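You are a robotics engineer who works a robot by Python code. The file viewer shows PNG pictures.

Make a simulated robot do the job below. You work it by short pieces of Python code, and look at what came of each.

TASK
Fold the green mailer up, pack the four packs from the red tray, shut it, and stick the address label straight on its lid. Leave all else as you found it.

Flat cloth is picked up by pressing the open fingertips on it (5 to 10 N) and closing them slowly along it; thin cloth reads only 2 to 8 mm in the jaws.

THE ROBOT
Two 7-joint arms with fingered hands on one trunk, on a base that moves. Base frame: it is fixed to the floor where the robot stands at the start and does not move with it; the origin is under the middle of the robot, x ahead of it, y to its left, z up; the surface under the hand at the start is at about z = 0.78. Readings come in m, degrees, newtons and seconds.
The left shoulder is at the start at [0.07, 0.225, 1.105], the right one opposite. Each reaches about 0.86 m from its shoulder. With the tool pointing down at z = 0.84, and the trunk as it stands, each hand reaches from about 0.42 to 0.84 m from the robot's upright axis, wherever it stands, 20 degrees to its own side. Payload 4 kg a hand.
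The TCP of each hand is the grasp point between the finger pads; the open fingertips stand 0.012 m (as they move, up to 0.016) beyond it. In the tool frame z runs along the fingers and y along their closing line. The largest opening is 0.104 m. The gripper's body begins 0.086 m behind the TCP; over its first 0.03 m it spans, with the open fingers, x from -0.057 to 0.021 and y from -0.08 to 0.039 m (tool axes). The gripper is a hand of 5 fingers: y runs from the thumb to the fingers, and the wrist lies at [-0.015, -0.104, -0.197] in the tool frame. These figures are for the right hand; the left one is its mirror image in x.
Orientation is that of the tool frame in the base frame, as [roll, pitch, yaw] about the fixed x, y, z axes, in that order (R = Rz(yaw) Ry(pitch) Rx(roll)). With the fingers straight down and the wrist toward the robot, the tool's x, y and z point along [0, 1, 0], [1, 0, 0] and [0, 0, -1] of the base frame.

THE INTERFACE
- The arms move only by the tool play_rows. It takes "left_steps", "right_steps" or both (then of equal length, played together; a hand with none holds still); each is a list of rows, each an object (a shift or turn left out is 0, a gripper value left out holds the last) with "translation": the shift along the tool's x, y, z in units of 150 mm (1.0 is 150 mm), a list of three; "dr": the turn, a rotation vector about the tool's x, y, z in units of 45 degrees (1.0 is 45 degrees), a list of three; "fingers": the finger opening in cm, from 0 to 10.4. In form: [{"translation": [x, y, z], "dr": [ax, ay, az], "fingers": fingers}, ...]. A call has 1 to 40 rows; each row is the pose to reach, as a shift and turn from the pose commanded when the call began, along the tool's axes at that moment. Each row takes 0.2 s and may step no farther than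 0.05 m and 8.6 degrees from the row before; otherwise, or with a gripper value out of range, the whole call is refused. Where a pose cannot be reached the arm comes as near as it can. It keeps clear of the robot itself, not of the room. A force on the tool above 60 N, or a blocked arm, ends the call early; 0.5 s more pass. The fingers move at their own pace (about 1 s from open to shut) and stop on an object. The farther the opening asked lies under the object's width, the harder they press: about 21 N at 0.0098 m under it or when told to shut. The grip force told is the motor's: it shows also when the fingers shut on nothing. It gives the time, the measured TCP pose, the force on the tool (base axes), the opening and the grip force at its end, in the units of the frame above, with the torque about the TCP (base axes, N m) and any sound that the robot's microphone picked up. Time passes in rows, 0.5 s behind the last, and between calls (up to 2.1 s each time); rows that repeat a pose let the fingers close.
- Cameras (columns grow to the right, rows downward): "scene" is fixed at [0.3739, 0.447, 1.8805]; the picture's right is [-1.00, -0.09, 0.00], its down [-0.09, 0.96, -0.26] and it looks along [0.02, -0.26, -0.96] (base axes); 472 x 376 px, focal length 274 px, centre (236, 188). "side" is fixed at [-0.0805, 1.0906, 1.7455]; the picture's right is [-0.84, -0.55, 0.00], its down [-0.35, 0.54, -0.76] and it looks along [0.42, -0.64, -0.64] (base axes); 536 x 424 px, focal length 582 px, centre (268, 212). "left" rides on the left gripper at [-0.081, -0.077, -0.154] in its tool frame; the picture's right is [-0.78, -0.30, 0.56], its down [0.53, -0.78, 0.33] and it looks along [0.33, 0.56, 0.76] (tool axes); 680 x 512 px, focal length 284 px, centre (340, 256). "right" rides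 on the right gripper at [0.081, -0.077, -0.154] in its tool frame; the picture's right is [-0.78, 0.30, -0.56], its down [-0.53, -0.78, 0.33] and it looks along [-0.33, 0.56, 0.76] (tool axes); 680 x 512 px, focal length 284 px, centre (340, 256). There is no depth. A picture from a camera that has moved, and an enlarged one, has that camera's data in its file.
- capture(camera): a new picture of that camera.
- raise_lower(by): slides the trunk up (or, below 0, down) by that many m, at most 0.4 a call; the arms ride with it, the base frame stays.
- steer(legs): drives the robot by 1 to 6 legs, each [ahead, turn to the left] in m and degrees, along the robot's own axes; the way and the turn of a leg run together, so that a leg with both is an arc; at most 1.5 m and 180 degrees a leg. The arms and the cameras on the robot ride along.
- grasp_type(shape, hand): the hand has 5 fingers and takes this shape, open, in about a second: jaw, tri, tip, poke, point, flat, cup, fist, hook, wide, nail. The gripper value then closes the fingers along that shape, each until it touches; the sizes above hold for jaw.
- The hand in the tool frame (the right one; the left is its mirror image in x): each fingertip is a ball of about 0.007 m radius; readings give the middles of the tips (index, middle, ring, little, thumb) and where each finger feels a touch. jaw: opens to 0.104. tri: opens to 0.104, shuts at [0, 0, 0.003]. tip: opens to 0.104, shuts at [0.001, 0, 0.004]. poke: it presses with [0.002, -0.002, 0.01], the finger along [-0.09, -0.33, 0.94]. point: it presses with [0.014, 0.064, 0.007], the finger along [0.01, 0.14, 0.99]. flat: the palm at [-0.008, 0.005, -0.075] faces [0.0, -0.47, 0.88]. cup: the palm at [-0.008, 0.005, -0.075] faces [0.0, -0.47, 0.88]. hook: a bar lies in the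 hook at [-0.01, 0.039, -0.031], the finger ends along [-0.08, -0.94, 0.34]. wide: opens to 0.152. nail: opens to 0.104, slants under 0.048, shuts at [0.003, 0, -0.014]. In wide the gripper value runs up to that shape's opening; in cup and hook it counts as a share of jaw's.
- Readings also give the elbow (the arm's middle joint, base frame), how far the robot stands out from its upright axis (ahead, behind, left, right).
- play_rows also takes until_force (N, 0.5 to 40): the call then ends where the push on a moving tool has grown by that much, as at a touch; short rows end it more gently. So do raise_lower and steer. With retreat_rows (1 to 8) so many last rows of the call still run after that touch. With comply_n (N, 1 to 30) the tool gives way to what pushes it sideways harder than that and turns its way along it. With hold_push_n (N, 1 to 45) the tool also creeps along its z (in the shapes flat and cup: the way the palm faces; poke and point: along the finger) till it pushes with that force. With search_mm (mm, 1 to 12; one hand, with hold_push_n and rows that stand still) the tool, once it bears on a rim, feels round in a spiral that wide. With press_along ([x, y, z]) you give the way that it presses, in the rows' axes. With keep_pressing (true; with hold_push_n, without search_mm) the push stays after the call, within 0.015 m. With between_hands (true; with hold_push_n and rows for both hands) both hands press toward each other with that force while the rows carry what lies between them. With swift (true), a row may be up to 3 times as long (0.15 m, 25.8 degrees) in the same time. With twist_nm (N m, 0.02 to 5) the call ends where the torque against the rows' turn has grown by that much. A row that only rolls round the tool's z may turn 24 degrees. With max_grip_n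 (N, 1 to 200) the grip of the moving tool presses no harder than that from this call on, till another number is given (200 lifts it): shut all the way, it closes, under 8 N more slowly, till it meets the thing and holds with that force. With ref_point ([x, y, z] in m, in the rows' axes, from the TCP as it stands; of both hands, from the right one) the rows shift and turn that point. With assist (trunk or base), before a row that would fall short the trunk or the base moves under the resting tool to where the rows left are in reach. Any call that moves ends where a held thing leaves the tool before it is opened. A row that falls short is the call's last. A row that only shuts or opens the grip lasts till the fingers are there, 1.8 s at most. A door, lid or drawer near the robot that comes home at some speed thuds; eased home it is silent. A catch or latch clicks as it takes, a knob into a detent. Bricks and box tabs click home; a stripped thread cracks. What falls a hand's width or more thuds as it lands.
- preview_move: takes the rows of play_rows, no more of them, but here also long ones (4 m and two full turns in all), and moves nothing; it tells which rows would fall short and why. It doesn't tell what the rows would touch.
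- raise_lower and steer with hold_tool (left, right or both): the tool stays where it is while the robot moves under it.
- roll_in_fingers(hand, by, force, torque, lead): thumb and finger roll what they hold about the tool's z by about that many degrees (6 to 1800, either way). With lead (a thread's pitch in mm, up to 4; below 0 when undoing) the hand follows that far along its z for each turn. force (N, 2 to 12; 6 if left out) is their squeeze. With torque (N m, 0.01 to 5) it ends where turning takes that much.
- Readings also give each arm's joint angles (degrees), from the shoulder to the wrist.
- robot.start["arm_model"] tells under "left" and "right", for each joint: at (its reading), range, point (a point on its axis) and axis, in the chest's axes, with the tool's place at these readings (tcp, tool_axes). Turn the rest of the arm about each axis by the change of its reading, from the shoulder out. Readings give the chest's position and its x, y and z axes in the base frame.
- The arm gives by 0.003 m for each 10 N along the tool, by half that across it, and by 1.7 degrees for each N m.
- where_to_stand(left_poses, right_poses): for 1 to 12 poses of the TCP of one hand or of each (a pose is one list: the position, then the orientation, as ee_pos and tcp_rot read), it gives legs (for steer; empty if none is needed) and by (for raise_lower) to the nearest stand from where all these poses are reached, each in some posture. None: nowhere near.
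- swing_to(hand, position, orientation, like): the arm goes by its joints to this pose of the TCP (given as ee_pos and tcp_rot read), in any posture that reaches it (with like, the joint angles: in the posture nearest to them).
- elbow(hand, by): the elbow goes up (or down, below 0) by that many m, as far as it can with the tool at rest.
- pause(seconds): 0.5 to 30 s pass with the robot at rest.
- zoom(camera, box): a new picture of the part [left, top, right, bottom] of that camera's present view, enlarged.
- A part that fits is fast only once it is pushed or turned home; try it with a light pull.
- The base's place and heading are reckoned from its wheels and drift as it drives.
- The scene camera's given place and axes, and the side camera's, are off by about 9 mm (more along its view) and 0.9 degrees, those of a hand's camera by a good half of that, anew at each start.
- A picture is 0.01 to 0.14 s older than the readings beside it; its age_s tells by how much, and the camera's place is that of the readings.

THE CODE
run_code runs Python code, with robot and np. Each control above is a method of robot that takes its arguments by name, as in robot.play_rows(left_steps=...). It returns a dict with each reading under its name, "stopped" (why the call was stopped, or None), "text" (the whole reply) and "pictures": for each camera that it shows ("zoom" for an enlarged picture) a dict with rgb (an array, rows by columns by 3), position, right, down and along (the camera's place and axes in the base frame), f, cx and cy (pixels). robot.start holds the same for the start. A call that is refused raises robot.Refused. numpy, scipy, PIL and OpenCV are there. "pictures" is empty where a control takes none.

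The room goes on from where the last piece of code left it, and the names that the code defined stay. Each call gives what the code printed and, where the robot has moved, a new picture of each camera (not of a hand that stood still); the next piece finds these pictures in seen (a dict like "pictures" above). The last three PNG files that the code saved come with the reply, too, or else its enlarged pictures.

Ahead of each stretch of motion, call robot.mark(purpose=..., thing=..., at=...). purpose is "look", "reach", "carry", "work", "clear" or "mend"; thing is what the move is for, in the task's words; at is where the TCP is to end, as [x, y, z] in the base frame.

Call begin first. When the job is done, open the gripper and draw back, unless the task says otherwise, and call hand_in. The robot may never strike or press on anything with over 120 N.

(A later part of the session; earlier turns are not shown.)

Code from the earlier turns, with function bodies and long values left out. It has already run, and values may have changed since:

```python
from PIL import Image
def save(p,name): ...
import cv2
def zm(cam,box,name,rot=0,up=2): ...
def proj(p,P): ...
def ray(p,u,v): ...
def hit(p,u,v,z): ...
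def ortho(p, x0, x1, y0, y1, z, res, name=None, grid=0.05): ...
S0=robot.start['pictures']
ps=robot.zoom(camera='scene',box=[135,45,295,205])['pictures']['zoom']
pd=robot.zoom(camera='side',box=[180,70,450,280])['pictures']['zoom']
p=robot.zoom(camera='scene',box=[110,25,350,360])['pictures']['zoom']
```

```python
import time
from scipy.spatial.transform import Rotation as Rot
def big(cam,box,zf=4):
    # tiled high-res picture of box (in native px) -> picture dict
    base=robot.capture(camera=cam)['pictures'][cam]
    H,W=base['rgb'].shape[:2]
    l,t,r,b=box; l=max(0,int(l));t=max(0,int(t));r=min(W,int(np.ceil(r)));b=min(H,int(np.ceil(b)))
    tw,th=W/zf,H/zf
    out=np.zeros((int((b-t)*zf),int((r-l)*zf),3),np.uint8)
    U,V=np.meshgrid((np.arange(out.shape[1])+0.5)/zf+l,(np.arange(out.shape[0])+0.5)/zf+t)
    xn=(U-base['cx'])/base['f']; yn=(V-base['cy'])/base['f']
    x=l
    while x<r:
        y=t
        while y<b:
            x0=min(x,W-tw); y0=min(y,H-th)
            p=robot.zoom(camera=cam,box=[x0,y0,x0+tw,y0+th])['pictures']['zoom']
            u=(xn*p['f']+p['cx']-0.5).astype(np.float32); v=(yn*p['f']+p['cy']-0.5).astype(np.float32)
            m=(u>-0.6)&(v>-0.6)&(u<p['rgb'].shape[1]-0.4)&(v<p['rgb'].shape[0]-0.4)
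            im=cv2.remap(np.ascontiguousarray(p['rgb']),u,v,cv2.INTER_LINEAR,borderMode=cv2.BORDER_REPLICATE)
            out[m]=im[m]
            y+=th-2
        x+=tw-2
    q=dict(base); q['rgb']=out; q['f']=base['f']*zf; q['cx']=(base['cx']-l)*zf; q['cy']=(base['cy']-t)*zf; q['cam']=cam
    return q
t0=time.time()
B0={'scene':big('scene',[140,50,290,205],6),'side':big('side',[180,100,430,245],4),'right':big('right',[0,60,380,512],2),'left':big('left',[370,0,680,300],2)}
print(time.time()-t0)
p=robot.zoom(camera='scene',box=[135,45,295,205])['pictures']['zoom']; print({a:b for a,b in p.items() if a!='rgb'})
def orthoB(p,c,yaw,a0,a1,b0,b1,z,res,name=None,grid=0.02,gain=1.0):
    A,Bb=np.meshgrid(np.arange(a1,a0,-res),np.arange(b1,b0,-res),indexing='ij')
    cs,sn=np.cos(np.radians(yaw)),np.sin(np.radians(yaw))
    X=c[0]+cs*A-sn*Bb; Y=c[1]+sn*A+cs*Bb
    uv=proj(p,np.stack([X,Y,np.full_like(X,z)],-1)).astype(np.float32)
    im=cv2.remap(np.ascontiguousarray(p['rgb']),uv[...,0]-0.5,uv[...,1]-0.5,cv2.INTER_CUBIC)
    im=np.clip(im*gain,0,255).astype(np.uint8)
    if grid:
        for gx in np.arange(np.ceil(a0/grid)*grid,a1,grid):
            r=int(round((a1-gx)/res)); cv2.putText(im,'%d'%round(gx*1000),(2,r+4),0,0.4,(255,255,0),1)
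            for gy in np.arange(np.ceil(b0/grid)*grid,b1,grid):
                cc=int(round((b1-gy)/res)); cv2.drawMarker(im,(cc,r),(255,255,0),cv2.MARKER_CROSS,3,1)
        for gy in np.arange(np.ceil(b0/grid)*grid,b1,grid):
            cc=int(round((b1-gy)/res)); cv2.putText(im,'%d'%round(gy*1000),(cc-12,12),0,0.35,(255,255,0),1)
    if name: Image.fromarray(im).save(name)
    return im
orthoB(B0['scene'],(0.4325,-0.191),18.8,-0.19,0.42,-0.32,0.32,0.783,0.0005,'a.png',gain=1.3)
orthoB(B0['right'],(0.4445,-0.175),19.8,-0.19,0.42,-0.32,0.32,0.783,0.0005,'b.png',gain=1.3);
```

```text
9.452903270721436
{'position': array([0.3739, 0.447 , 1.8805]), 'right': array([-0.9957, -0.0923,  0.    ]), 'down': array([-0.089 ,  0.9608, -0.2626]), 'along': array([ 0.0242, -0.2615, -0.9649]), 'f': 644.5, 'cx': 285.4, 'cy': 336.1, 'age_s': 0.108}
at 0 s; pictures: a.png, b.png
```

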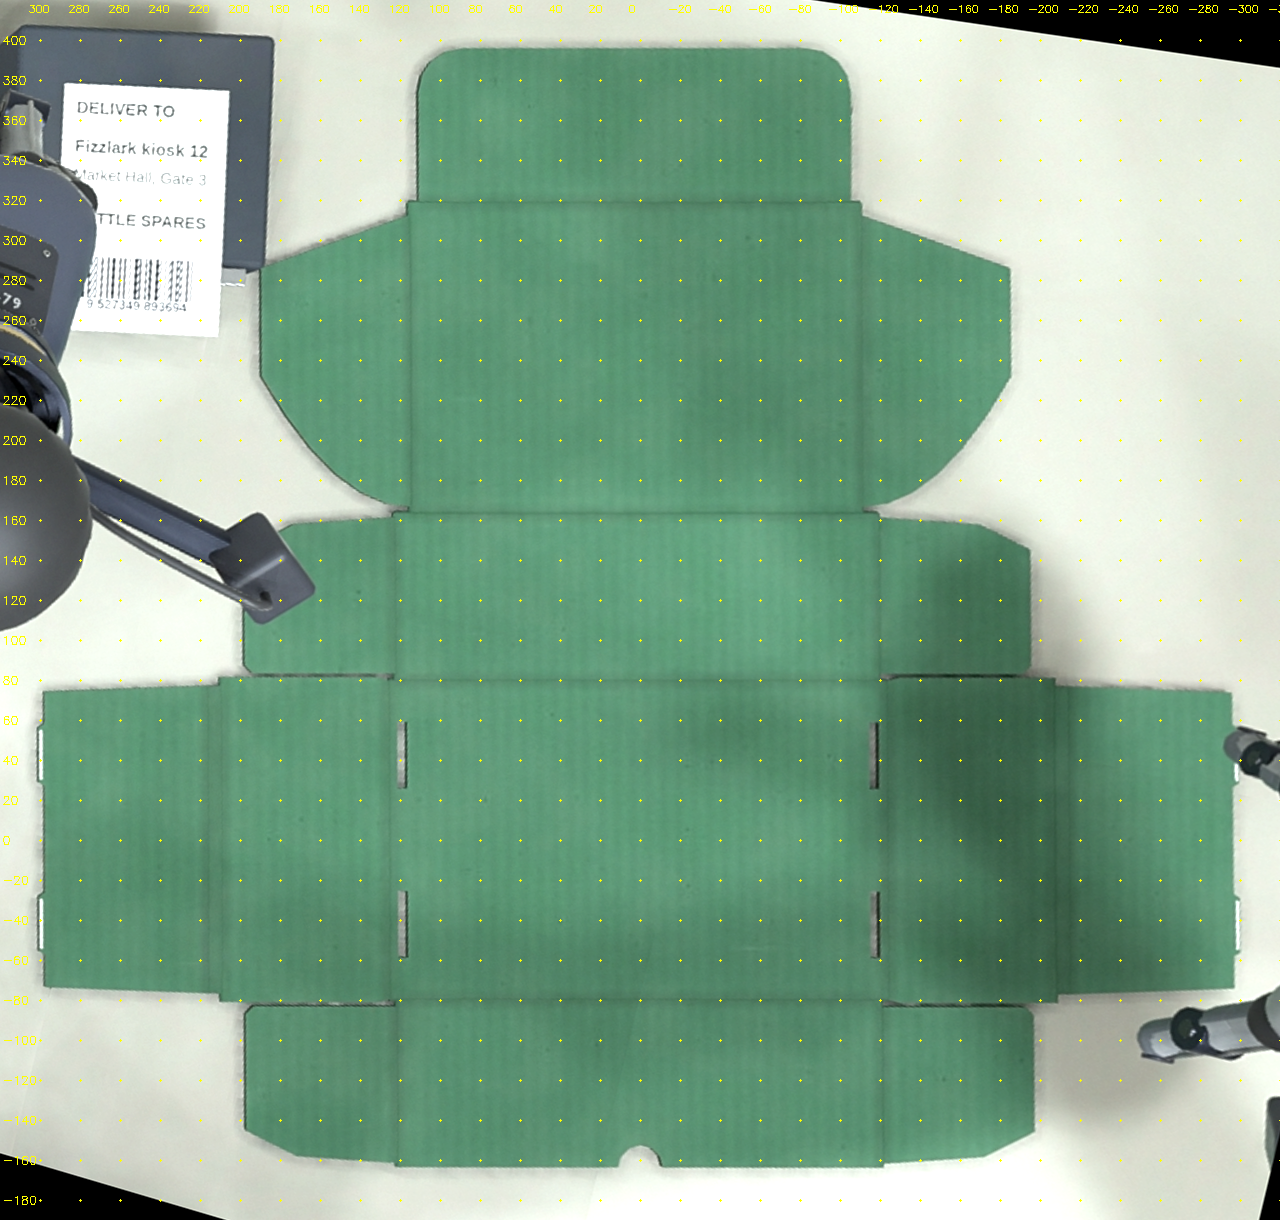

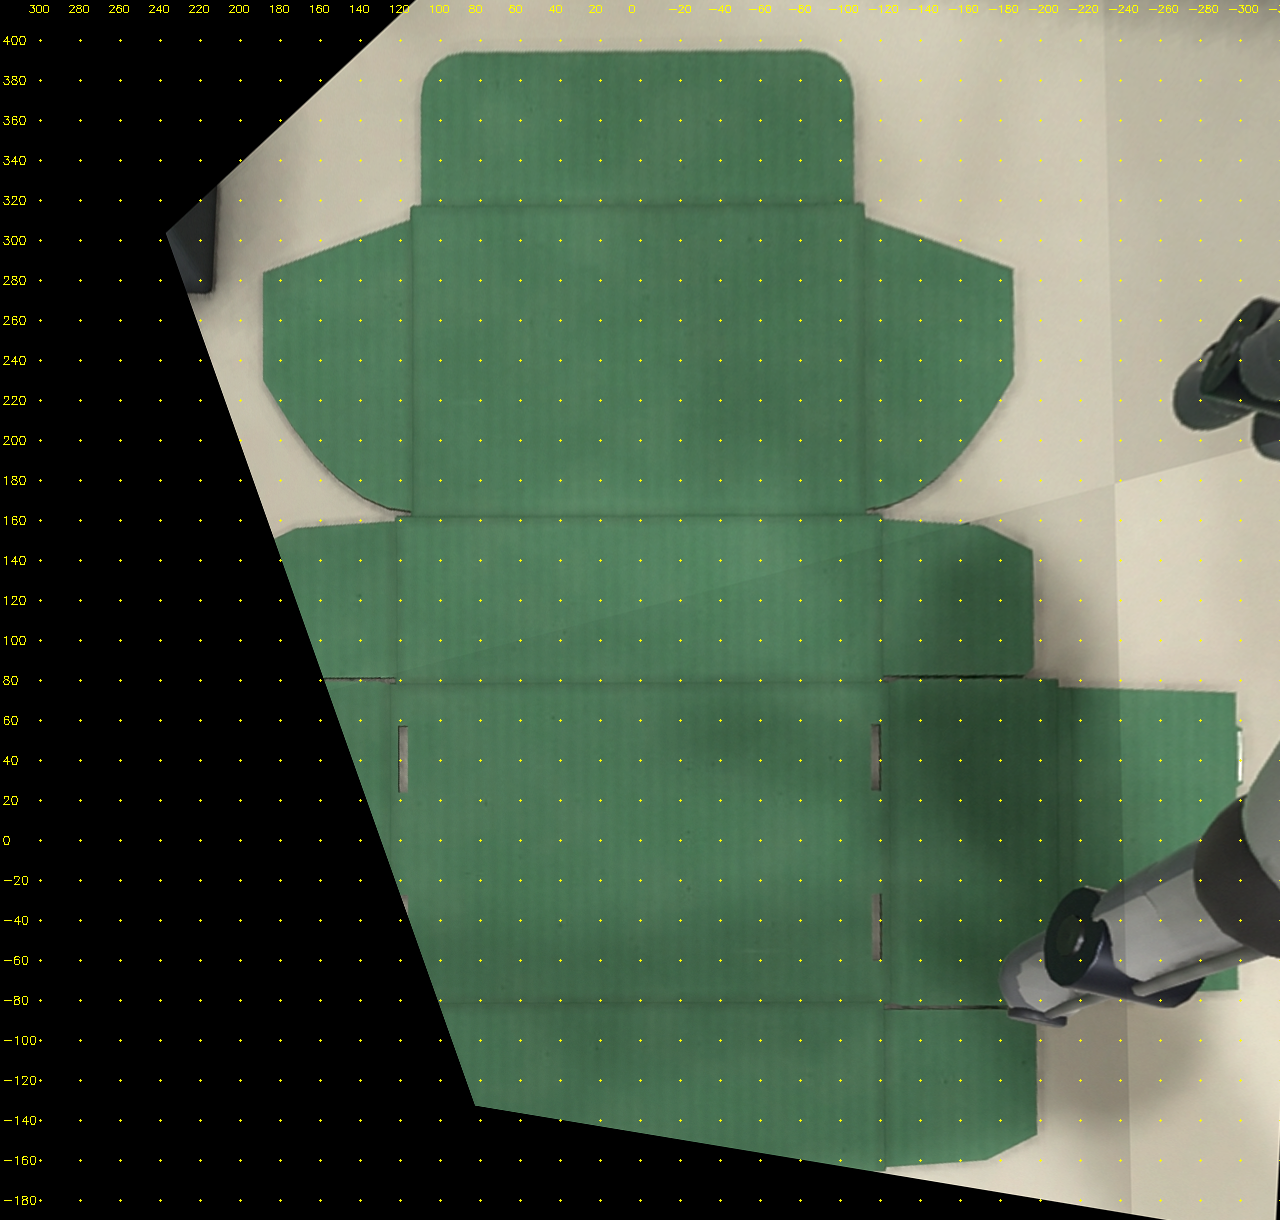

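```python
zm('scene',[120,0,400,140],'a.png',up=2)
zm('side',[260,0,536,220],'b.png',up=2)
zm('side',[330,200,536,424],'c.png',up=1.5);
```

```text
at 0 s; pictures: a.png, b.png, c.png
```

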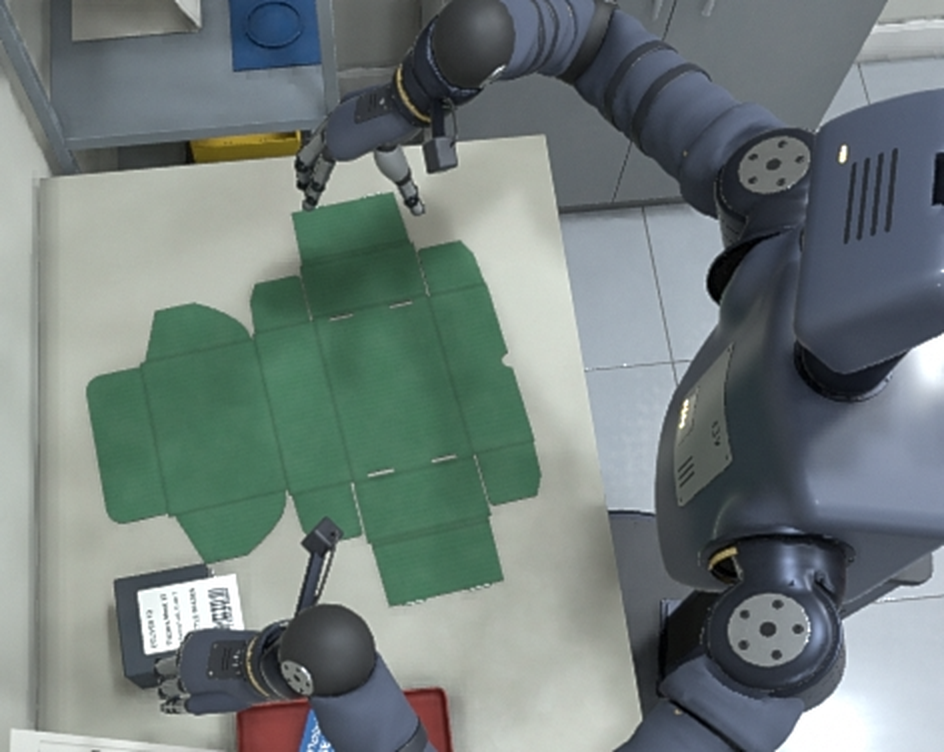

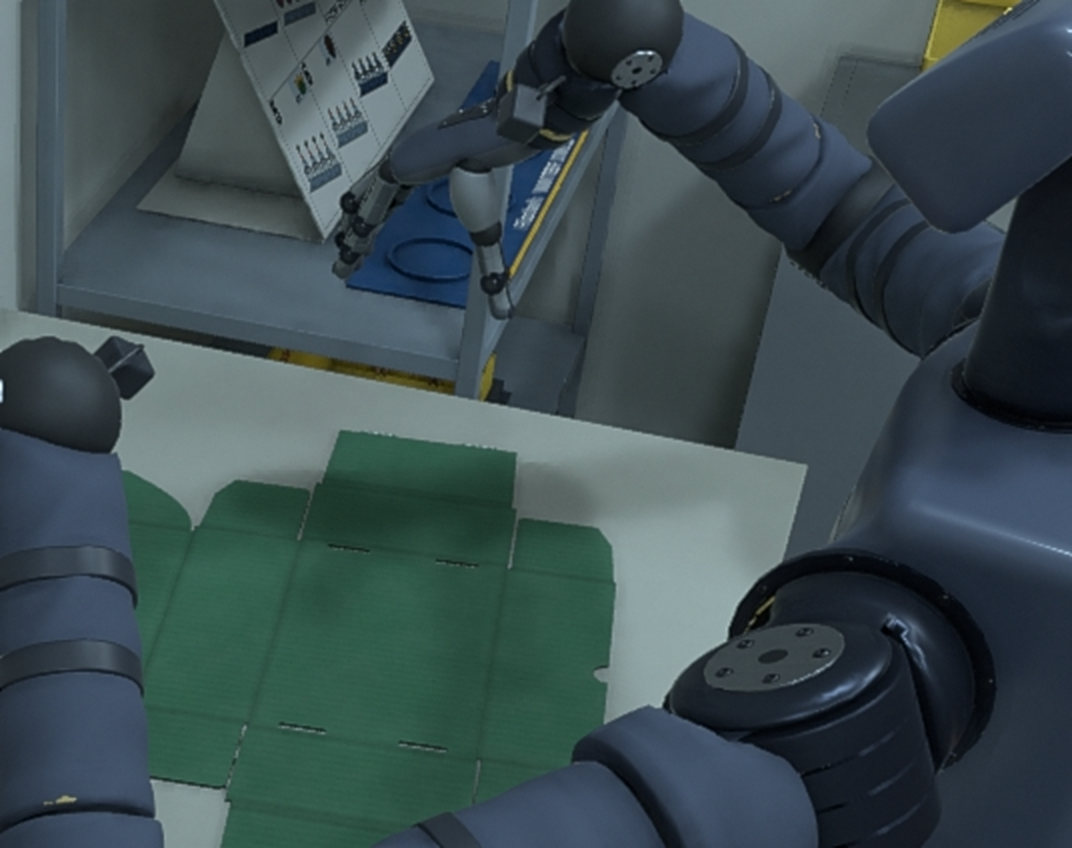

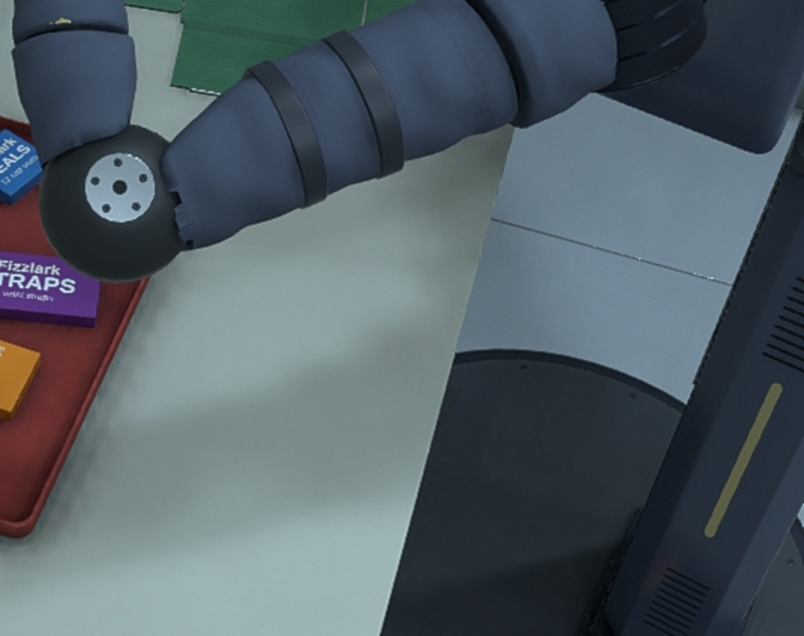

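```python
lib = r'''
import numpy as np, cv2
from PIL import Image
from scipy.spatial.transform import Rotation as Rot
from scipy.optimize import least_squares
from scipy.ndimage import map_coordinates, gaussian_filter1d
TH=0.003
def mm(l): return np.array(l,float)/1000
def mir(l): return [(a,-b) for a,b in l]
def fa(l): return [(-a,b) for a,b in l]
ear=[(83,122),(161,122),(158,172),(145,197),(87,197),(83,193)]
dust=[(312,113),(285,188),(232,188),(203,168),(185,152),(174,138),(167,125),(165,113)]
# name: parent, polygon(mm, a,b), hinge point, direction of growth
PAN={'base':(None,[(80,125),(80,-125),(-80,-125),(-80,125)],None,None),
 'F':('base',[(-80,122),(-163.5,122),(-163.5,11),(-163.5,-11),(-163.5,-122),(-80,-122)],(-80,0),(-1,0)),
 'K':('base',[(80,122),(163.5,122),(163.5,-122),(80,-122)],(80,0),(1,0)),
 'lid':('K',[(163.5,113),(319,113),(319,-113),(163.5,-113)],(163.5,0),(1,0)),
 'T':('lid',[(319,108),(374,108),(389.5,101.5),(396,86),(396,-86),(389.5,-101.5),(374,-108),(319,-108)],(319,0),(1,0))}
for s,n in((1,'L'),(-1,'R')):
    m=(lambda l:l) if s>0 else mir
    PAN['eF'+n]=('F',m(fa(ear)),(0,122*s),(0,s))
    PAN['eK'+n]=('K',m(ear),(0,122*s),(0,s))
    PAN['d'+n]=('lid',m(dust),(0,113*s),(0,s))
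    PAN['o'+n]=('base',m([(81,125),(81,210),(-81,210),(-81,125)]),(0,125*s),(0,s))
    PAN['s'+n]=('o'+n,m([(77,210),(77,217),(-77,217),(-77,210)]),(0,210*s),(0,s))
    PAN['i'+n]=('s'+n,m([(77,217),(74,298),(56,298),(55,301.5),(30,301.5),(29,298),(-29,298),(-30,301.5),(-55,301.5),(-56,298),(-74,298),(-77,217)]),(0,217*s),(0,s))
def T_(R=np.eye(3),p=np.zeros(3)):
    T=np.eye(4);T[:3,:3]=R;T[:3,3]=p;return T
def boxT(st):
    R=Rot.from_euler('xyz',[st.get('roll',0),st.get('pitch',0),st['yaw']],degrees=True).as_matrix()
    return T_(R,[st['x'],st['y'],st['z']])   # z = table top
def panT(st):
    out={'base':boxT(st)}
    def get(n):
        if n in out: return out[n]
        par,_,hp,d=PAN[n]
        ax=np.cross([d[0],d[1],0],[0,0,1.]); h=np.array([hp[0]/1000,hp[1]/1000,TH/2])
        R=Rot.from_rotvec(ax*np.radians(st.get(n,0))).as_matrix()
        out[n]=get(par)@T_(R,h-R@h); return out[n]
    for n in PAN: get(n)
    return out
def app(T,P): return np.asarray(P,float)@T[:3,:3].T+T[:3,3]
def proj(p,P):
    P=np.asarray(P,float); d=P-np.array(p['position'])
    z=d@np.array(p['along'])
    return np.stack([p['cx']+p['f']*(d@np.array(p['right']))/z, p['cy']+p['f']*(d@np.array(p['down']))/z],-1)
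def corr(p,c):
    # c: 3 shifts along camera axes (m), 3 turns about camera axes (rad)
    R=np.stack([p['right'],p['down'],p['along']],1); U,_,V=np.linalg.svd(R); R=U@V
    q=dict(p); q['position']=np.array(p['position'])+R@np.array(c[:3]); R2=R@Rot.from_rotvec(c[3:6]).as_matrix()
    q['right'],q['down'],q['along']=R2[:,0],R2[:,1],R2[:,2]; return q
def overlay(p,st,name=None,up=1,gain=1.0,pans=None,pts=None):
    im=np.clip(p['rgb']*gain,0,255).astype(np.uint8)
    if up!=1: im=cv2.resize(im,None,fx=up,fy=up,interpolation=cv2.INTER_CUBIC)
    im=np.ascontiguousarray(im)
    if st is not None:
      Ts=panT(st)
      for n in (pans or PAN):
        P=app(Ts[n],np.c_[mm(PAN[n][1]),np.full(len(PAN[n][1]),TH/2)])
        if ((P-p['position'])@p['along']).min()<0.02: continue
        uv=(proj(p,P)*up-0.5)*16
        cv2.polylines(im,[np.round(uv).astype(np.int32)],True,(255,60,255),1,cv2.LINE_AA,4)
    if pts is not None:
        for u in proj(p,np.array(pts))*up: cv2.drawMarker(im,(int(u[0]),int(u[1])),(255,255,0),cv2.MARKER_CROSS,9,1)
    if name: Image.fromarray(im).save(name)
    return im
'''
open('lib1.py','w').write(lib); exec(lib)
# free outline edges on the flat blank
def flat_edges():
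    E=[]
    def add(l,z=TH):
        for i in range(len(l)-1):
            A=mm(l[i]);B=mm(l[i+1]);L=np.linalg.norm(B-A);n=max(1,int(L/0.008))
            for t in (np.arange(n)+0.5)/n:
                t=0.12+0.76*t
                E.append((np.r_[A+(B-A)*t,z],np.r_[(B-A)/L,0]))
    for m in ((lambda l:l),mir):
        add(m([(-163.5,15),(-163.5,120)])); add(m(fa([(161,124),(158,172),(145,197),(90,197)]))); add(m([(161,124),(158,172),(145,197),(90,197)]))
        add(m([(77,220),(74,298)])); add(m([(-77,220),(-74,298)])); add(m([(27,298),(-27,298)]));add(m([(72,298),(58,298)]));add(m([(-72,298),(-58,298)]))
        add(m([(312,113),(285,188),(232,188)])); add(m([(322,108),(372,108)])); add(m([(396,84),(396,0)]))
    return E
FE=flat_edges()
def greenness(rgb):
    f=rgb.astype(np.float32)+4; return np.log(f[...,1])-np.log(f[...,0])
def find_edges(p,T,E,rng_m,G=None):
    # returns list (idx, uv, normal)
    if G is None: G=p['rgb'].astype(np.float32)
    out=[]
    for i,(P,d) in enumerate(E):
        Pw=app(T,P); dw=T[:3,:3]@d
        dep=(Pw-p['position'])@p['along']
        if dep<0.03: continue
        u=proj(p,Pw); t=proj(p,Pw+dw*0.001)-u; t/=np.linalg.norm(t); n=np.array([-t[1],t[0]])
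        R=max(4,rng_m*p['f']/dep)
        s=np.arange(-R-3,R+3,0.5)
        pts=u+s[:,None,None]*n+np.arange(-2,3)[None,:,None]*t
        if pts.min()<1 or pts[...,0].max()>G.shape[1]-1 or pts[...,1].max()>G.shape[0]-1: continue
        c=np.stack([map_coordinates(G[...,k],[pts[...,1]-0.5,pts[...,0]-0.5],order=1).mean(1) for k in range(3)],-1)
        g=np.log(c[:,1]+4)-np.log(c[:,0]+4)
        if g[:4].mean()<g[-4:].mean(): c=c[::-1];g=g[::-1];n=-n;s=-s[::-1]
        if g[:4].mean()-g[-4:].mean()<0.25 or c[-4:,0].mean()<90: continue
        ref=c[:6].mean(0); dev=np.abs(c-ref).sum(1)
        k=np.argmax(dev>45)
        if k<4: continue
        out.append((i,u+n*(s[k]-0.25),n))
    return out
st={'x':0.4445,'y':-0.175,'yaw':19.8,'z':0.78}
cams=['scene','side','right','left']
init={'scene':{'x':0.4325,'y':-0.1905,'yaw':18.7,'z':0.78},'right':{'x':0.4435,'y':-0.1752,'yaw':19.85,'z':0.78},'side':{'x':0.447,'y':-0.173,'yaw':19.4,'z':0.78},'left':dict(st)}
overlay(B0['side'],init['side'],'a.png'); overlay(B0['left'],init['left'],'b.png');overlay(B0['scene'],init['scene'],'c.png');
```

```text
at 0 s; pictures: a.png, b.png, c.png
```

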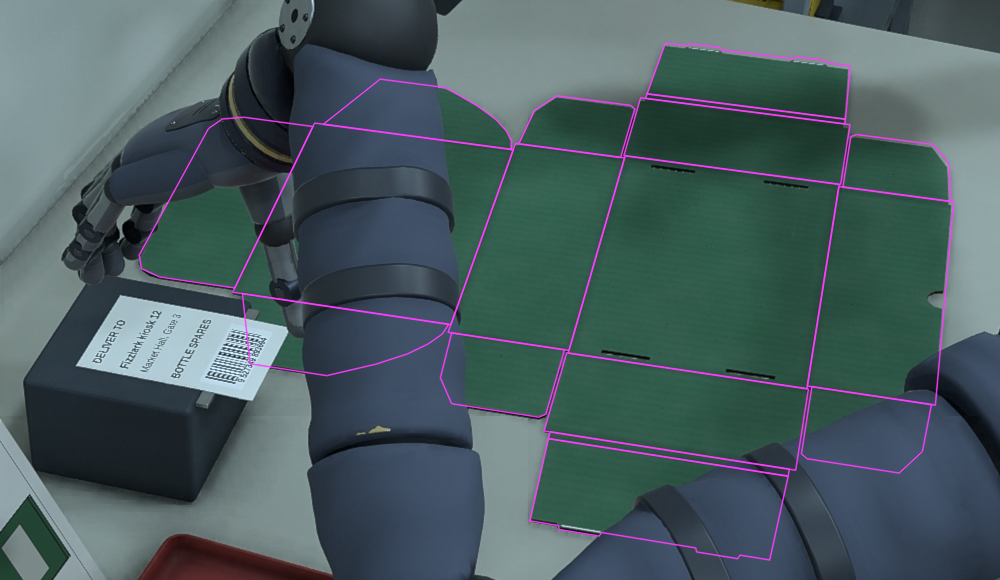

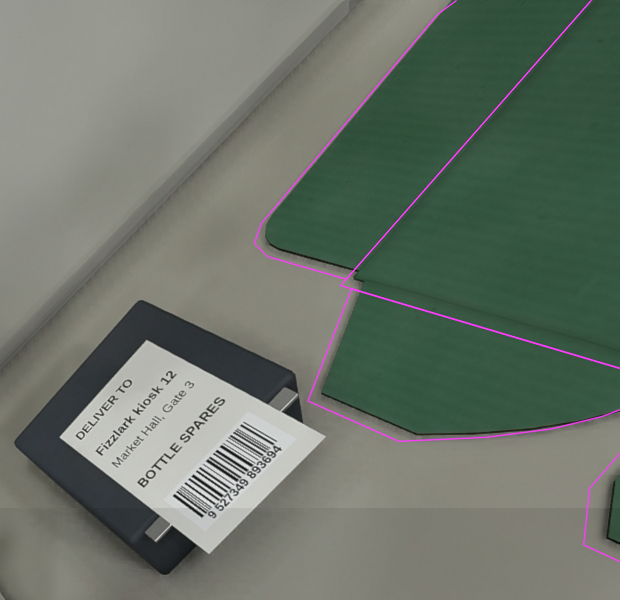

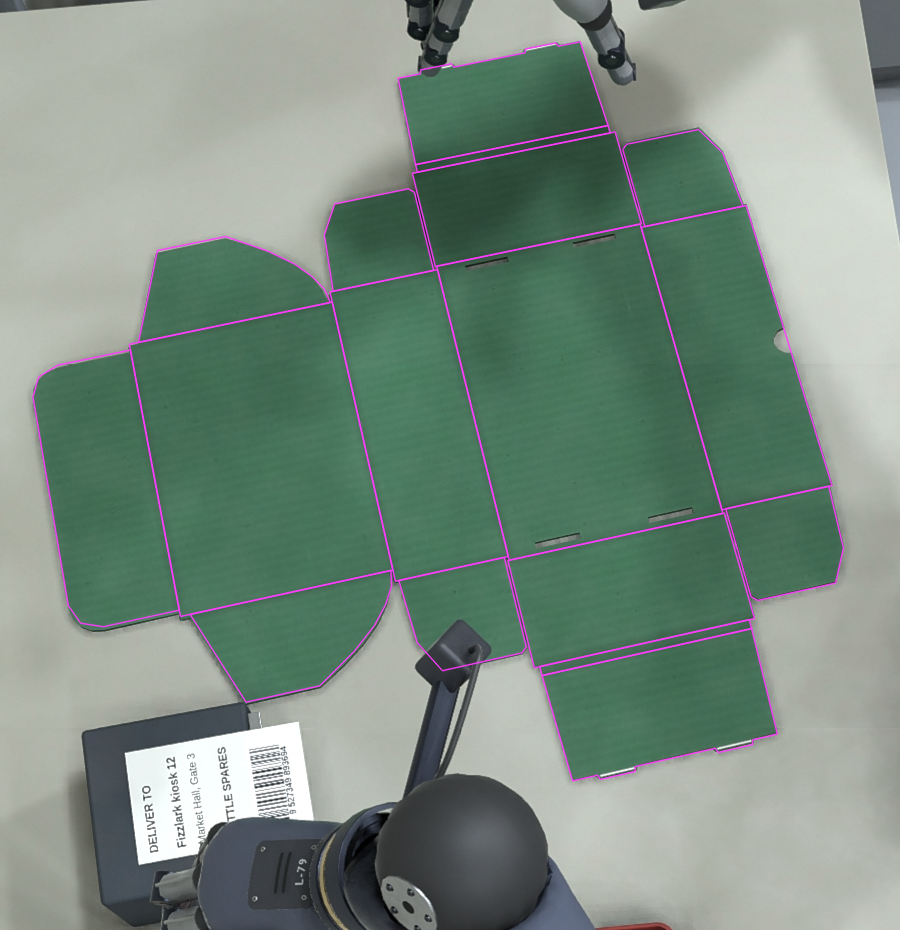

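```python
OBS=[]  # (cam, pic, edges)
init['left']={'x':0.4455,'y':-0.1825,'yaw':19.8,'z':0.78}
for c in cams:
    e=find_edges(B0[c],boxT(init[c]),FE,0.005); OBS.append((c,B0[c],e)); print(c,len(e))
FEP=np.array([e[0] for e in FE])
sig={'scene':(0.006,0.009),'side':(0.006,0.009),'right':(0.003,0.005),'left':(0.003,0.005)}
def bundle(OBS,x0=None,zprior=(0.78,0.006),extra=None):
    def res(x):
        s={'x':x[0],'y':x[1],'yaw':x[2],'z':x[3]}; T=boxT(s); P=FEP.copy(); P[:,:2]*=x[4]; Pw=app(T,P)
        C={c:x[5+6*i:11+6*i] for i,c in enumerate(cams)}
        r=[[(x[3]-zprior[0])/zprior[1],(x[4]-1)/0.01]]
        for c in cams: r.append(C[c][:3]/(np.array([1,1,1.5 if c in('scene','side') else 1])*sig[c][0])); r.append(C[c][3:]/sig[c][1])
        for c,p,e in OBS:
            q=corr(p,C[c]); idx=[k[0] for k in e]; uv=np.array([k[1] for k in e]); n=np.array([k[2] for k in e])
            dep=(Pw[idx]-q['position'])@q['along']
            d=((proj(q,Pw[idx])-uv)*n).sum(1)*dep/q['f']/0.001
            r.append(np.sign(d)*np.sqrt(2*(np.sqrt(1+(d*2)**2)-1))/2)
        if extra: r.append(extra(C))
        return np.concatenate(r)
    if x0 is None: x0=np.r_[0.4445,-0.176,19.6,0.78,1,np.zeros(24)]
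    o=least_squares(res,x0,x_scale=np.r_[.01,.01,1,.01,.01,np.full(24,.01)])
    cov=np.linalg.inv(o.jac.T@o.jac); return o,np.sqrt(np.diag(cov))
o,sd=bundle(OBS); np.set_printoptions(precision=4,suppress=True,linewidth=150)
print(o.x[:5],sd[:5],np.sqrt(np.mean(o.fun**2)))
CC={c:o.x[5+6*i:11+6*i] for i,c in enumerate(cams)}; print(CC)
st={'x':o.x[0],'y':o.x[1],'yaw':o.x[2],'z':o.x[3]}

lib=r'''
AM=robot.start['arm_model']
def fk(h,q,chest=None,full=False):
    m=AM[h]; T=np.eye(4); pts=[];axs=[]
    for i in range(7):
        p=np.array(m['point'][i]);a=np.array(m['axis'][i]);a=a/np.linalg.norm(a)
        pts.append(app(T,p));axs.append(T[:3,:3]@a)
        R=Rot.from_rotvec(a*np.radians(q[i]-m['at'][i])).as_matrix(); T=T@T_(R,p-R@p)
    T=T@T_(np.array(m['tool_axes']).T,m['tcp'])
    if chest is not None:
        T=chest@T; pts=[app(chest,p) for p in pts]; axs=[chest[:3,:3]@a for a in axs]
    return (T,np.array(pts),np.array(axs)) if full else T
def ik(h,Tg,q0,chest,it=60,qref=None):
    q=np.array(q0,float); rg=np.array(AM[h]['range'],float); lo,hi=rg[:,0]+2,rg[:,1]-2
    for _ in range(it):
        T,P,A=fk(h,q,chest,True)
        e=np.r_[Tg[:3,3]-T[:3,3],0.3*Rot.from_matrix(Tg[:3,:3]@T[:3,:3].T).as_rotvec()]
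        if np.linalg.norm(e)<3e-4: break
        J=np.r_[np.cross(A,T[:3,3]-P).T,0.3*A.T]
        for k in range(2):
            dq=J.T@np.linalg.solve(J@J.T+1e-4*np.eye(6),e)
            bl=((q<=lo+1e-6)&(dq<0))|((q>=hi-1e-6)&(dq>0))
            if not bl.any(): break
            J[:,bl]=0
        dq=np.degrees(dq); dq*=min(1,15/max(1e-9,np.abs(dq).max())); q=np.clip(q+dq,lo,hi)
    return q,np.linalg.norm(e),P
def chestT(x,y,hd,z): return T_(Rot.from_euler('z',hd,degrees=True).as_matrix(),[x,y,z])
def poseT(pos,rpy): return T_(Rot.from_euler('xyz',rpy,degrees=True).as_matrix(),pos)
'''
open('lib2.py','w').write(lib); exec(lib)
for h in ('left','right'):
    T,P,A=fk(h,AM[h]['at'],chestT(0,0,0,1.1046),True); print(T[:3,3],np.linalg.norm(P[3]-P[1]),np.linalg.norm(P[5]-P[3]),np.linalg.norm(P[6]-P[5]), (P[5]-T[:3,3])@T[:3,:3],(P[6]-T[:3,3])@T[:3,:3],A[6]@T[:3,:3])
```

```text
scene 194
side 93
right 110
left 43
[ 0.4448 -0.1773 19.6388  0.7841  0.9923] [0.0022 0.0025 0.1561 0.0027 0.0045] 0.33398784009991045
{'scene': array([ 0.0066,  0.0071,  0.0027, -0.0001, -0.0128, -0.0125]), 'side': array([ 0.0025, -0.0023, -0.    ,  0.0019,  0.0018, -0.0056]), 'right': array([ 0.0022,  0.0007,  0.0015, -0.0004,  0.0024,  0.0063]), 'left': array([-0.0014,  0.0003,  0.0017,  0.0045, -0.002 ,  0.0024])}
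[0.544  0.2768 0.9974] 0.33064195136128743 0.3107021885986644 0.054980178246346254 [ 0.015  -0.1044 -0.1972] [ 0.015  -0.0713 -0.1533] [-0.0001 -0.6018 -0.7986]
[ 0.4839 -0.2498  1.0249] 0.33061418602352804 0.3106167091448881 0.05498017824634607 [-0.015  -0.1044 -0.1973] [-0.015  -0.0713 -0.1534] [-0.      0.6019  0.7986]
at 0 s; pictures: none, as the robot has not moved
```

```python
robot.mark(purpose='reach',thing='green mailer',at=[0.484,-0.249,1.024])
r=robot.grasp_type(shape='nail',hand='right'); print(r['text'])
zm('right',[280,170,520,440],'a.png',up=1.5)
zm('side',[330,10,420,90],'b.png',up=2)
zm('scene',[195,10,275,75],'c.png',up=2);
```

```text
clock: 0.9
left_ee_pos: [0.5437, 0.2761, 0.9971]
left_tcp_rot: [-180.0, 0.0, 90.0]
left_contact_force: [0.2, 0.0, -0.1]
left_ft_torque: [-0.02, 0.04, 0.0]
left_finger_gap: 0.1035
left_finger_force: 0.1
left_shape: jaw
left_fingertips: [[-0.0065, 0.0583, 0.0035], [0.0111, 0.0595, 0.0036], [0.028, 0.0605, -0.0005], [0.0428, 0.0577, -0.0187], [-0.0002, -0.0589, 0.0016]]
left_joint angles: [63.7, 53.7, -38.6, 113.1, 58.1, -96.7, 41.4]
left_elbow: [0.2589, 0.4842, 1.0259]
right_ee_pos: [0.4842, -0.2489, 1.0244]
right_tcp_rot: [179.9, 0.0, 90.0]
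right_contact_force: [-0.8, 0.5, -0.7]
right_ft_torque: [-0.01, 0.02, -0.03]
right_finger_gap: 0.103
right_finger_force: 0.1
right_shape: nail
right_fingertips: [[0.0007, 0.0576, 0.0026], [-0.009, -0.0038, -0.0432], [-0.0251, -0.0078, -0.0507], [-0.0354, -0.0099, -0.0552], [0.0002, -0.0588, 0.0015]]
right_joint angles: [65.9, 53.9, -35.5, 124.6, -116.9, 106.3, -129.6]
right_elbow: [0.2643, -0.4824, 1.0354]
trunk travel left (down, up): [-0.6, 0.34]
robot x, y, heading: [-0.0028, -0.0013, -0.1]
stands out: [0.62, 0.27, 0.564, 0.564]
chest position: [0.0008, 0.0004, 1.1046]
chest axes: [[1.0, 0.0, -0.0001], [0.0, 1.0, 0.0], [0.0001, 0.0, 1.0]]
at 1 s; pictures: scene, side, a.png, b.png, c.png
```

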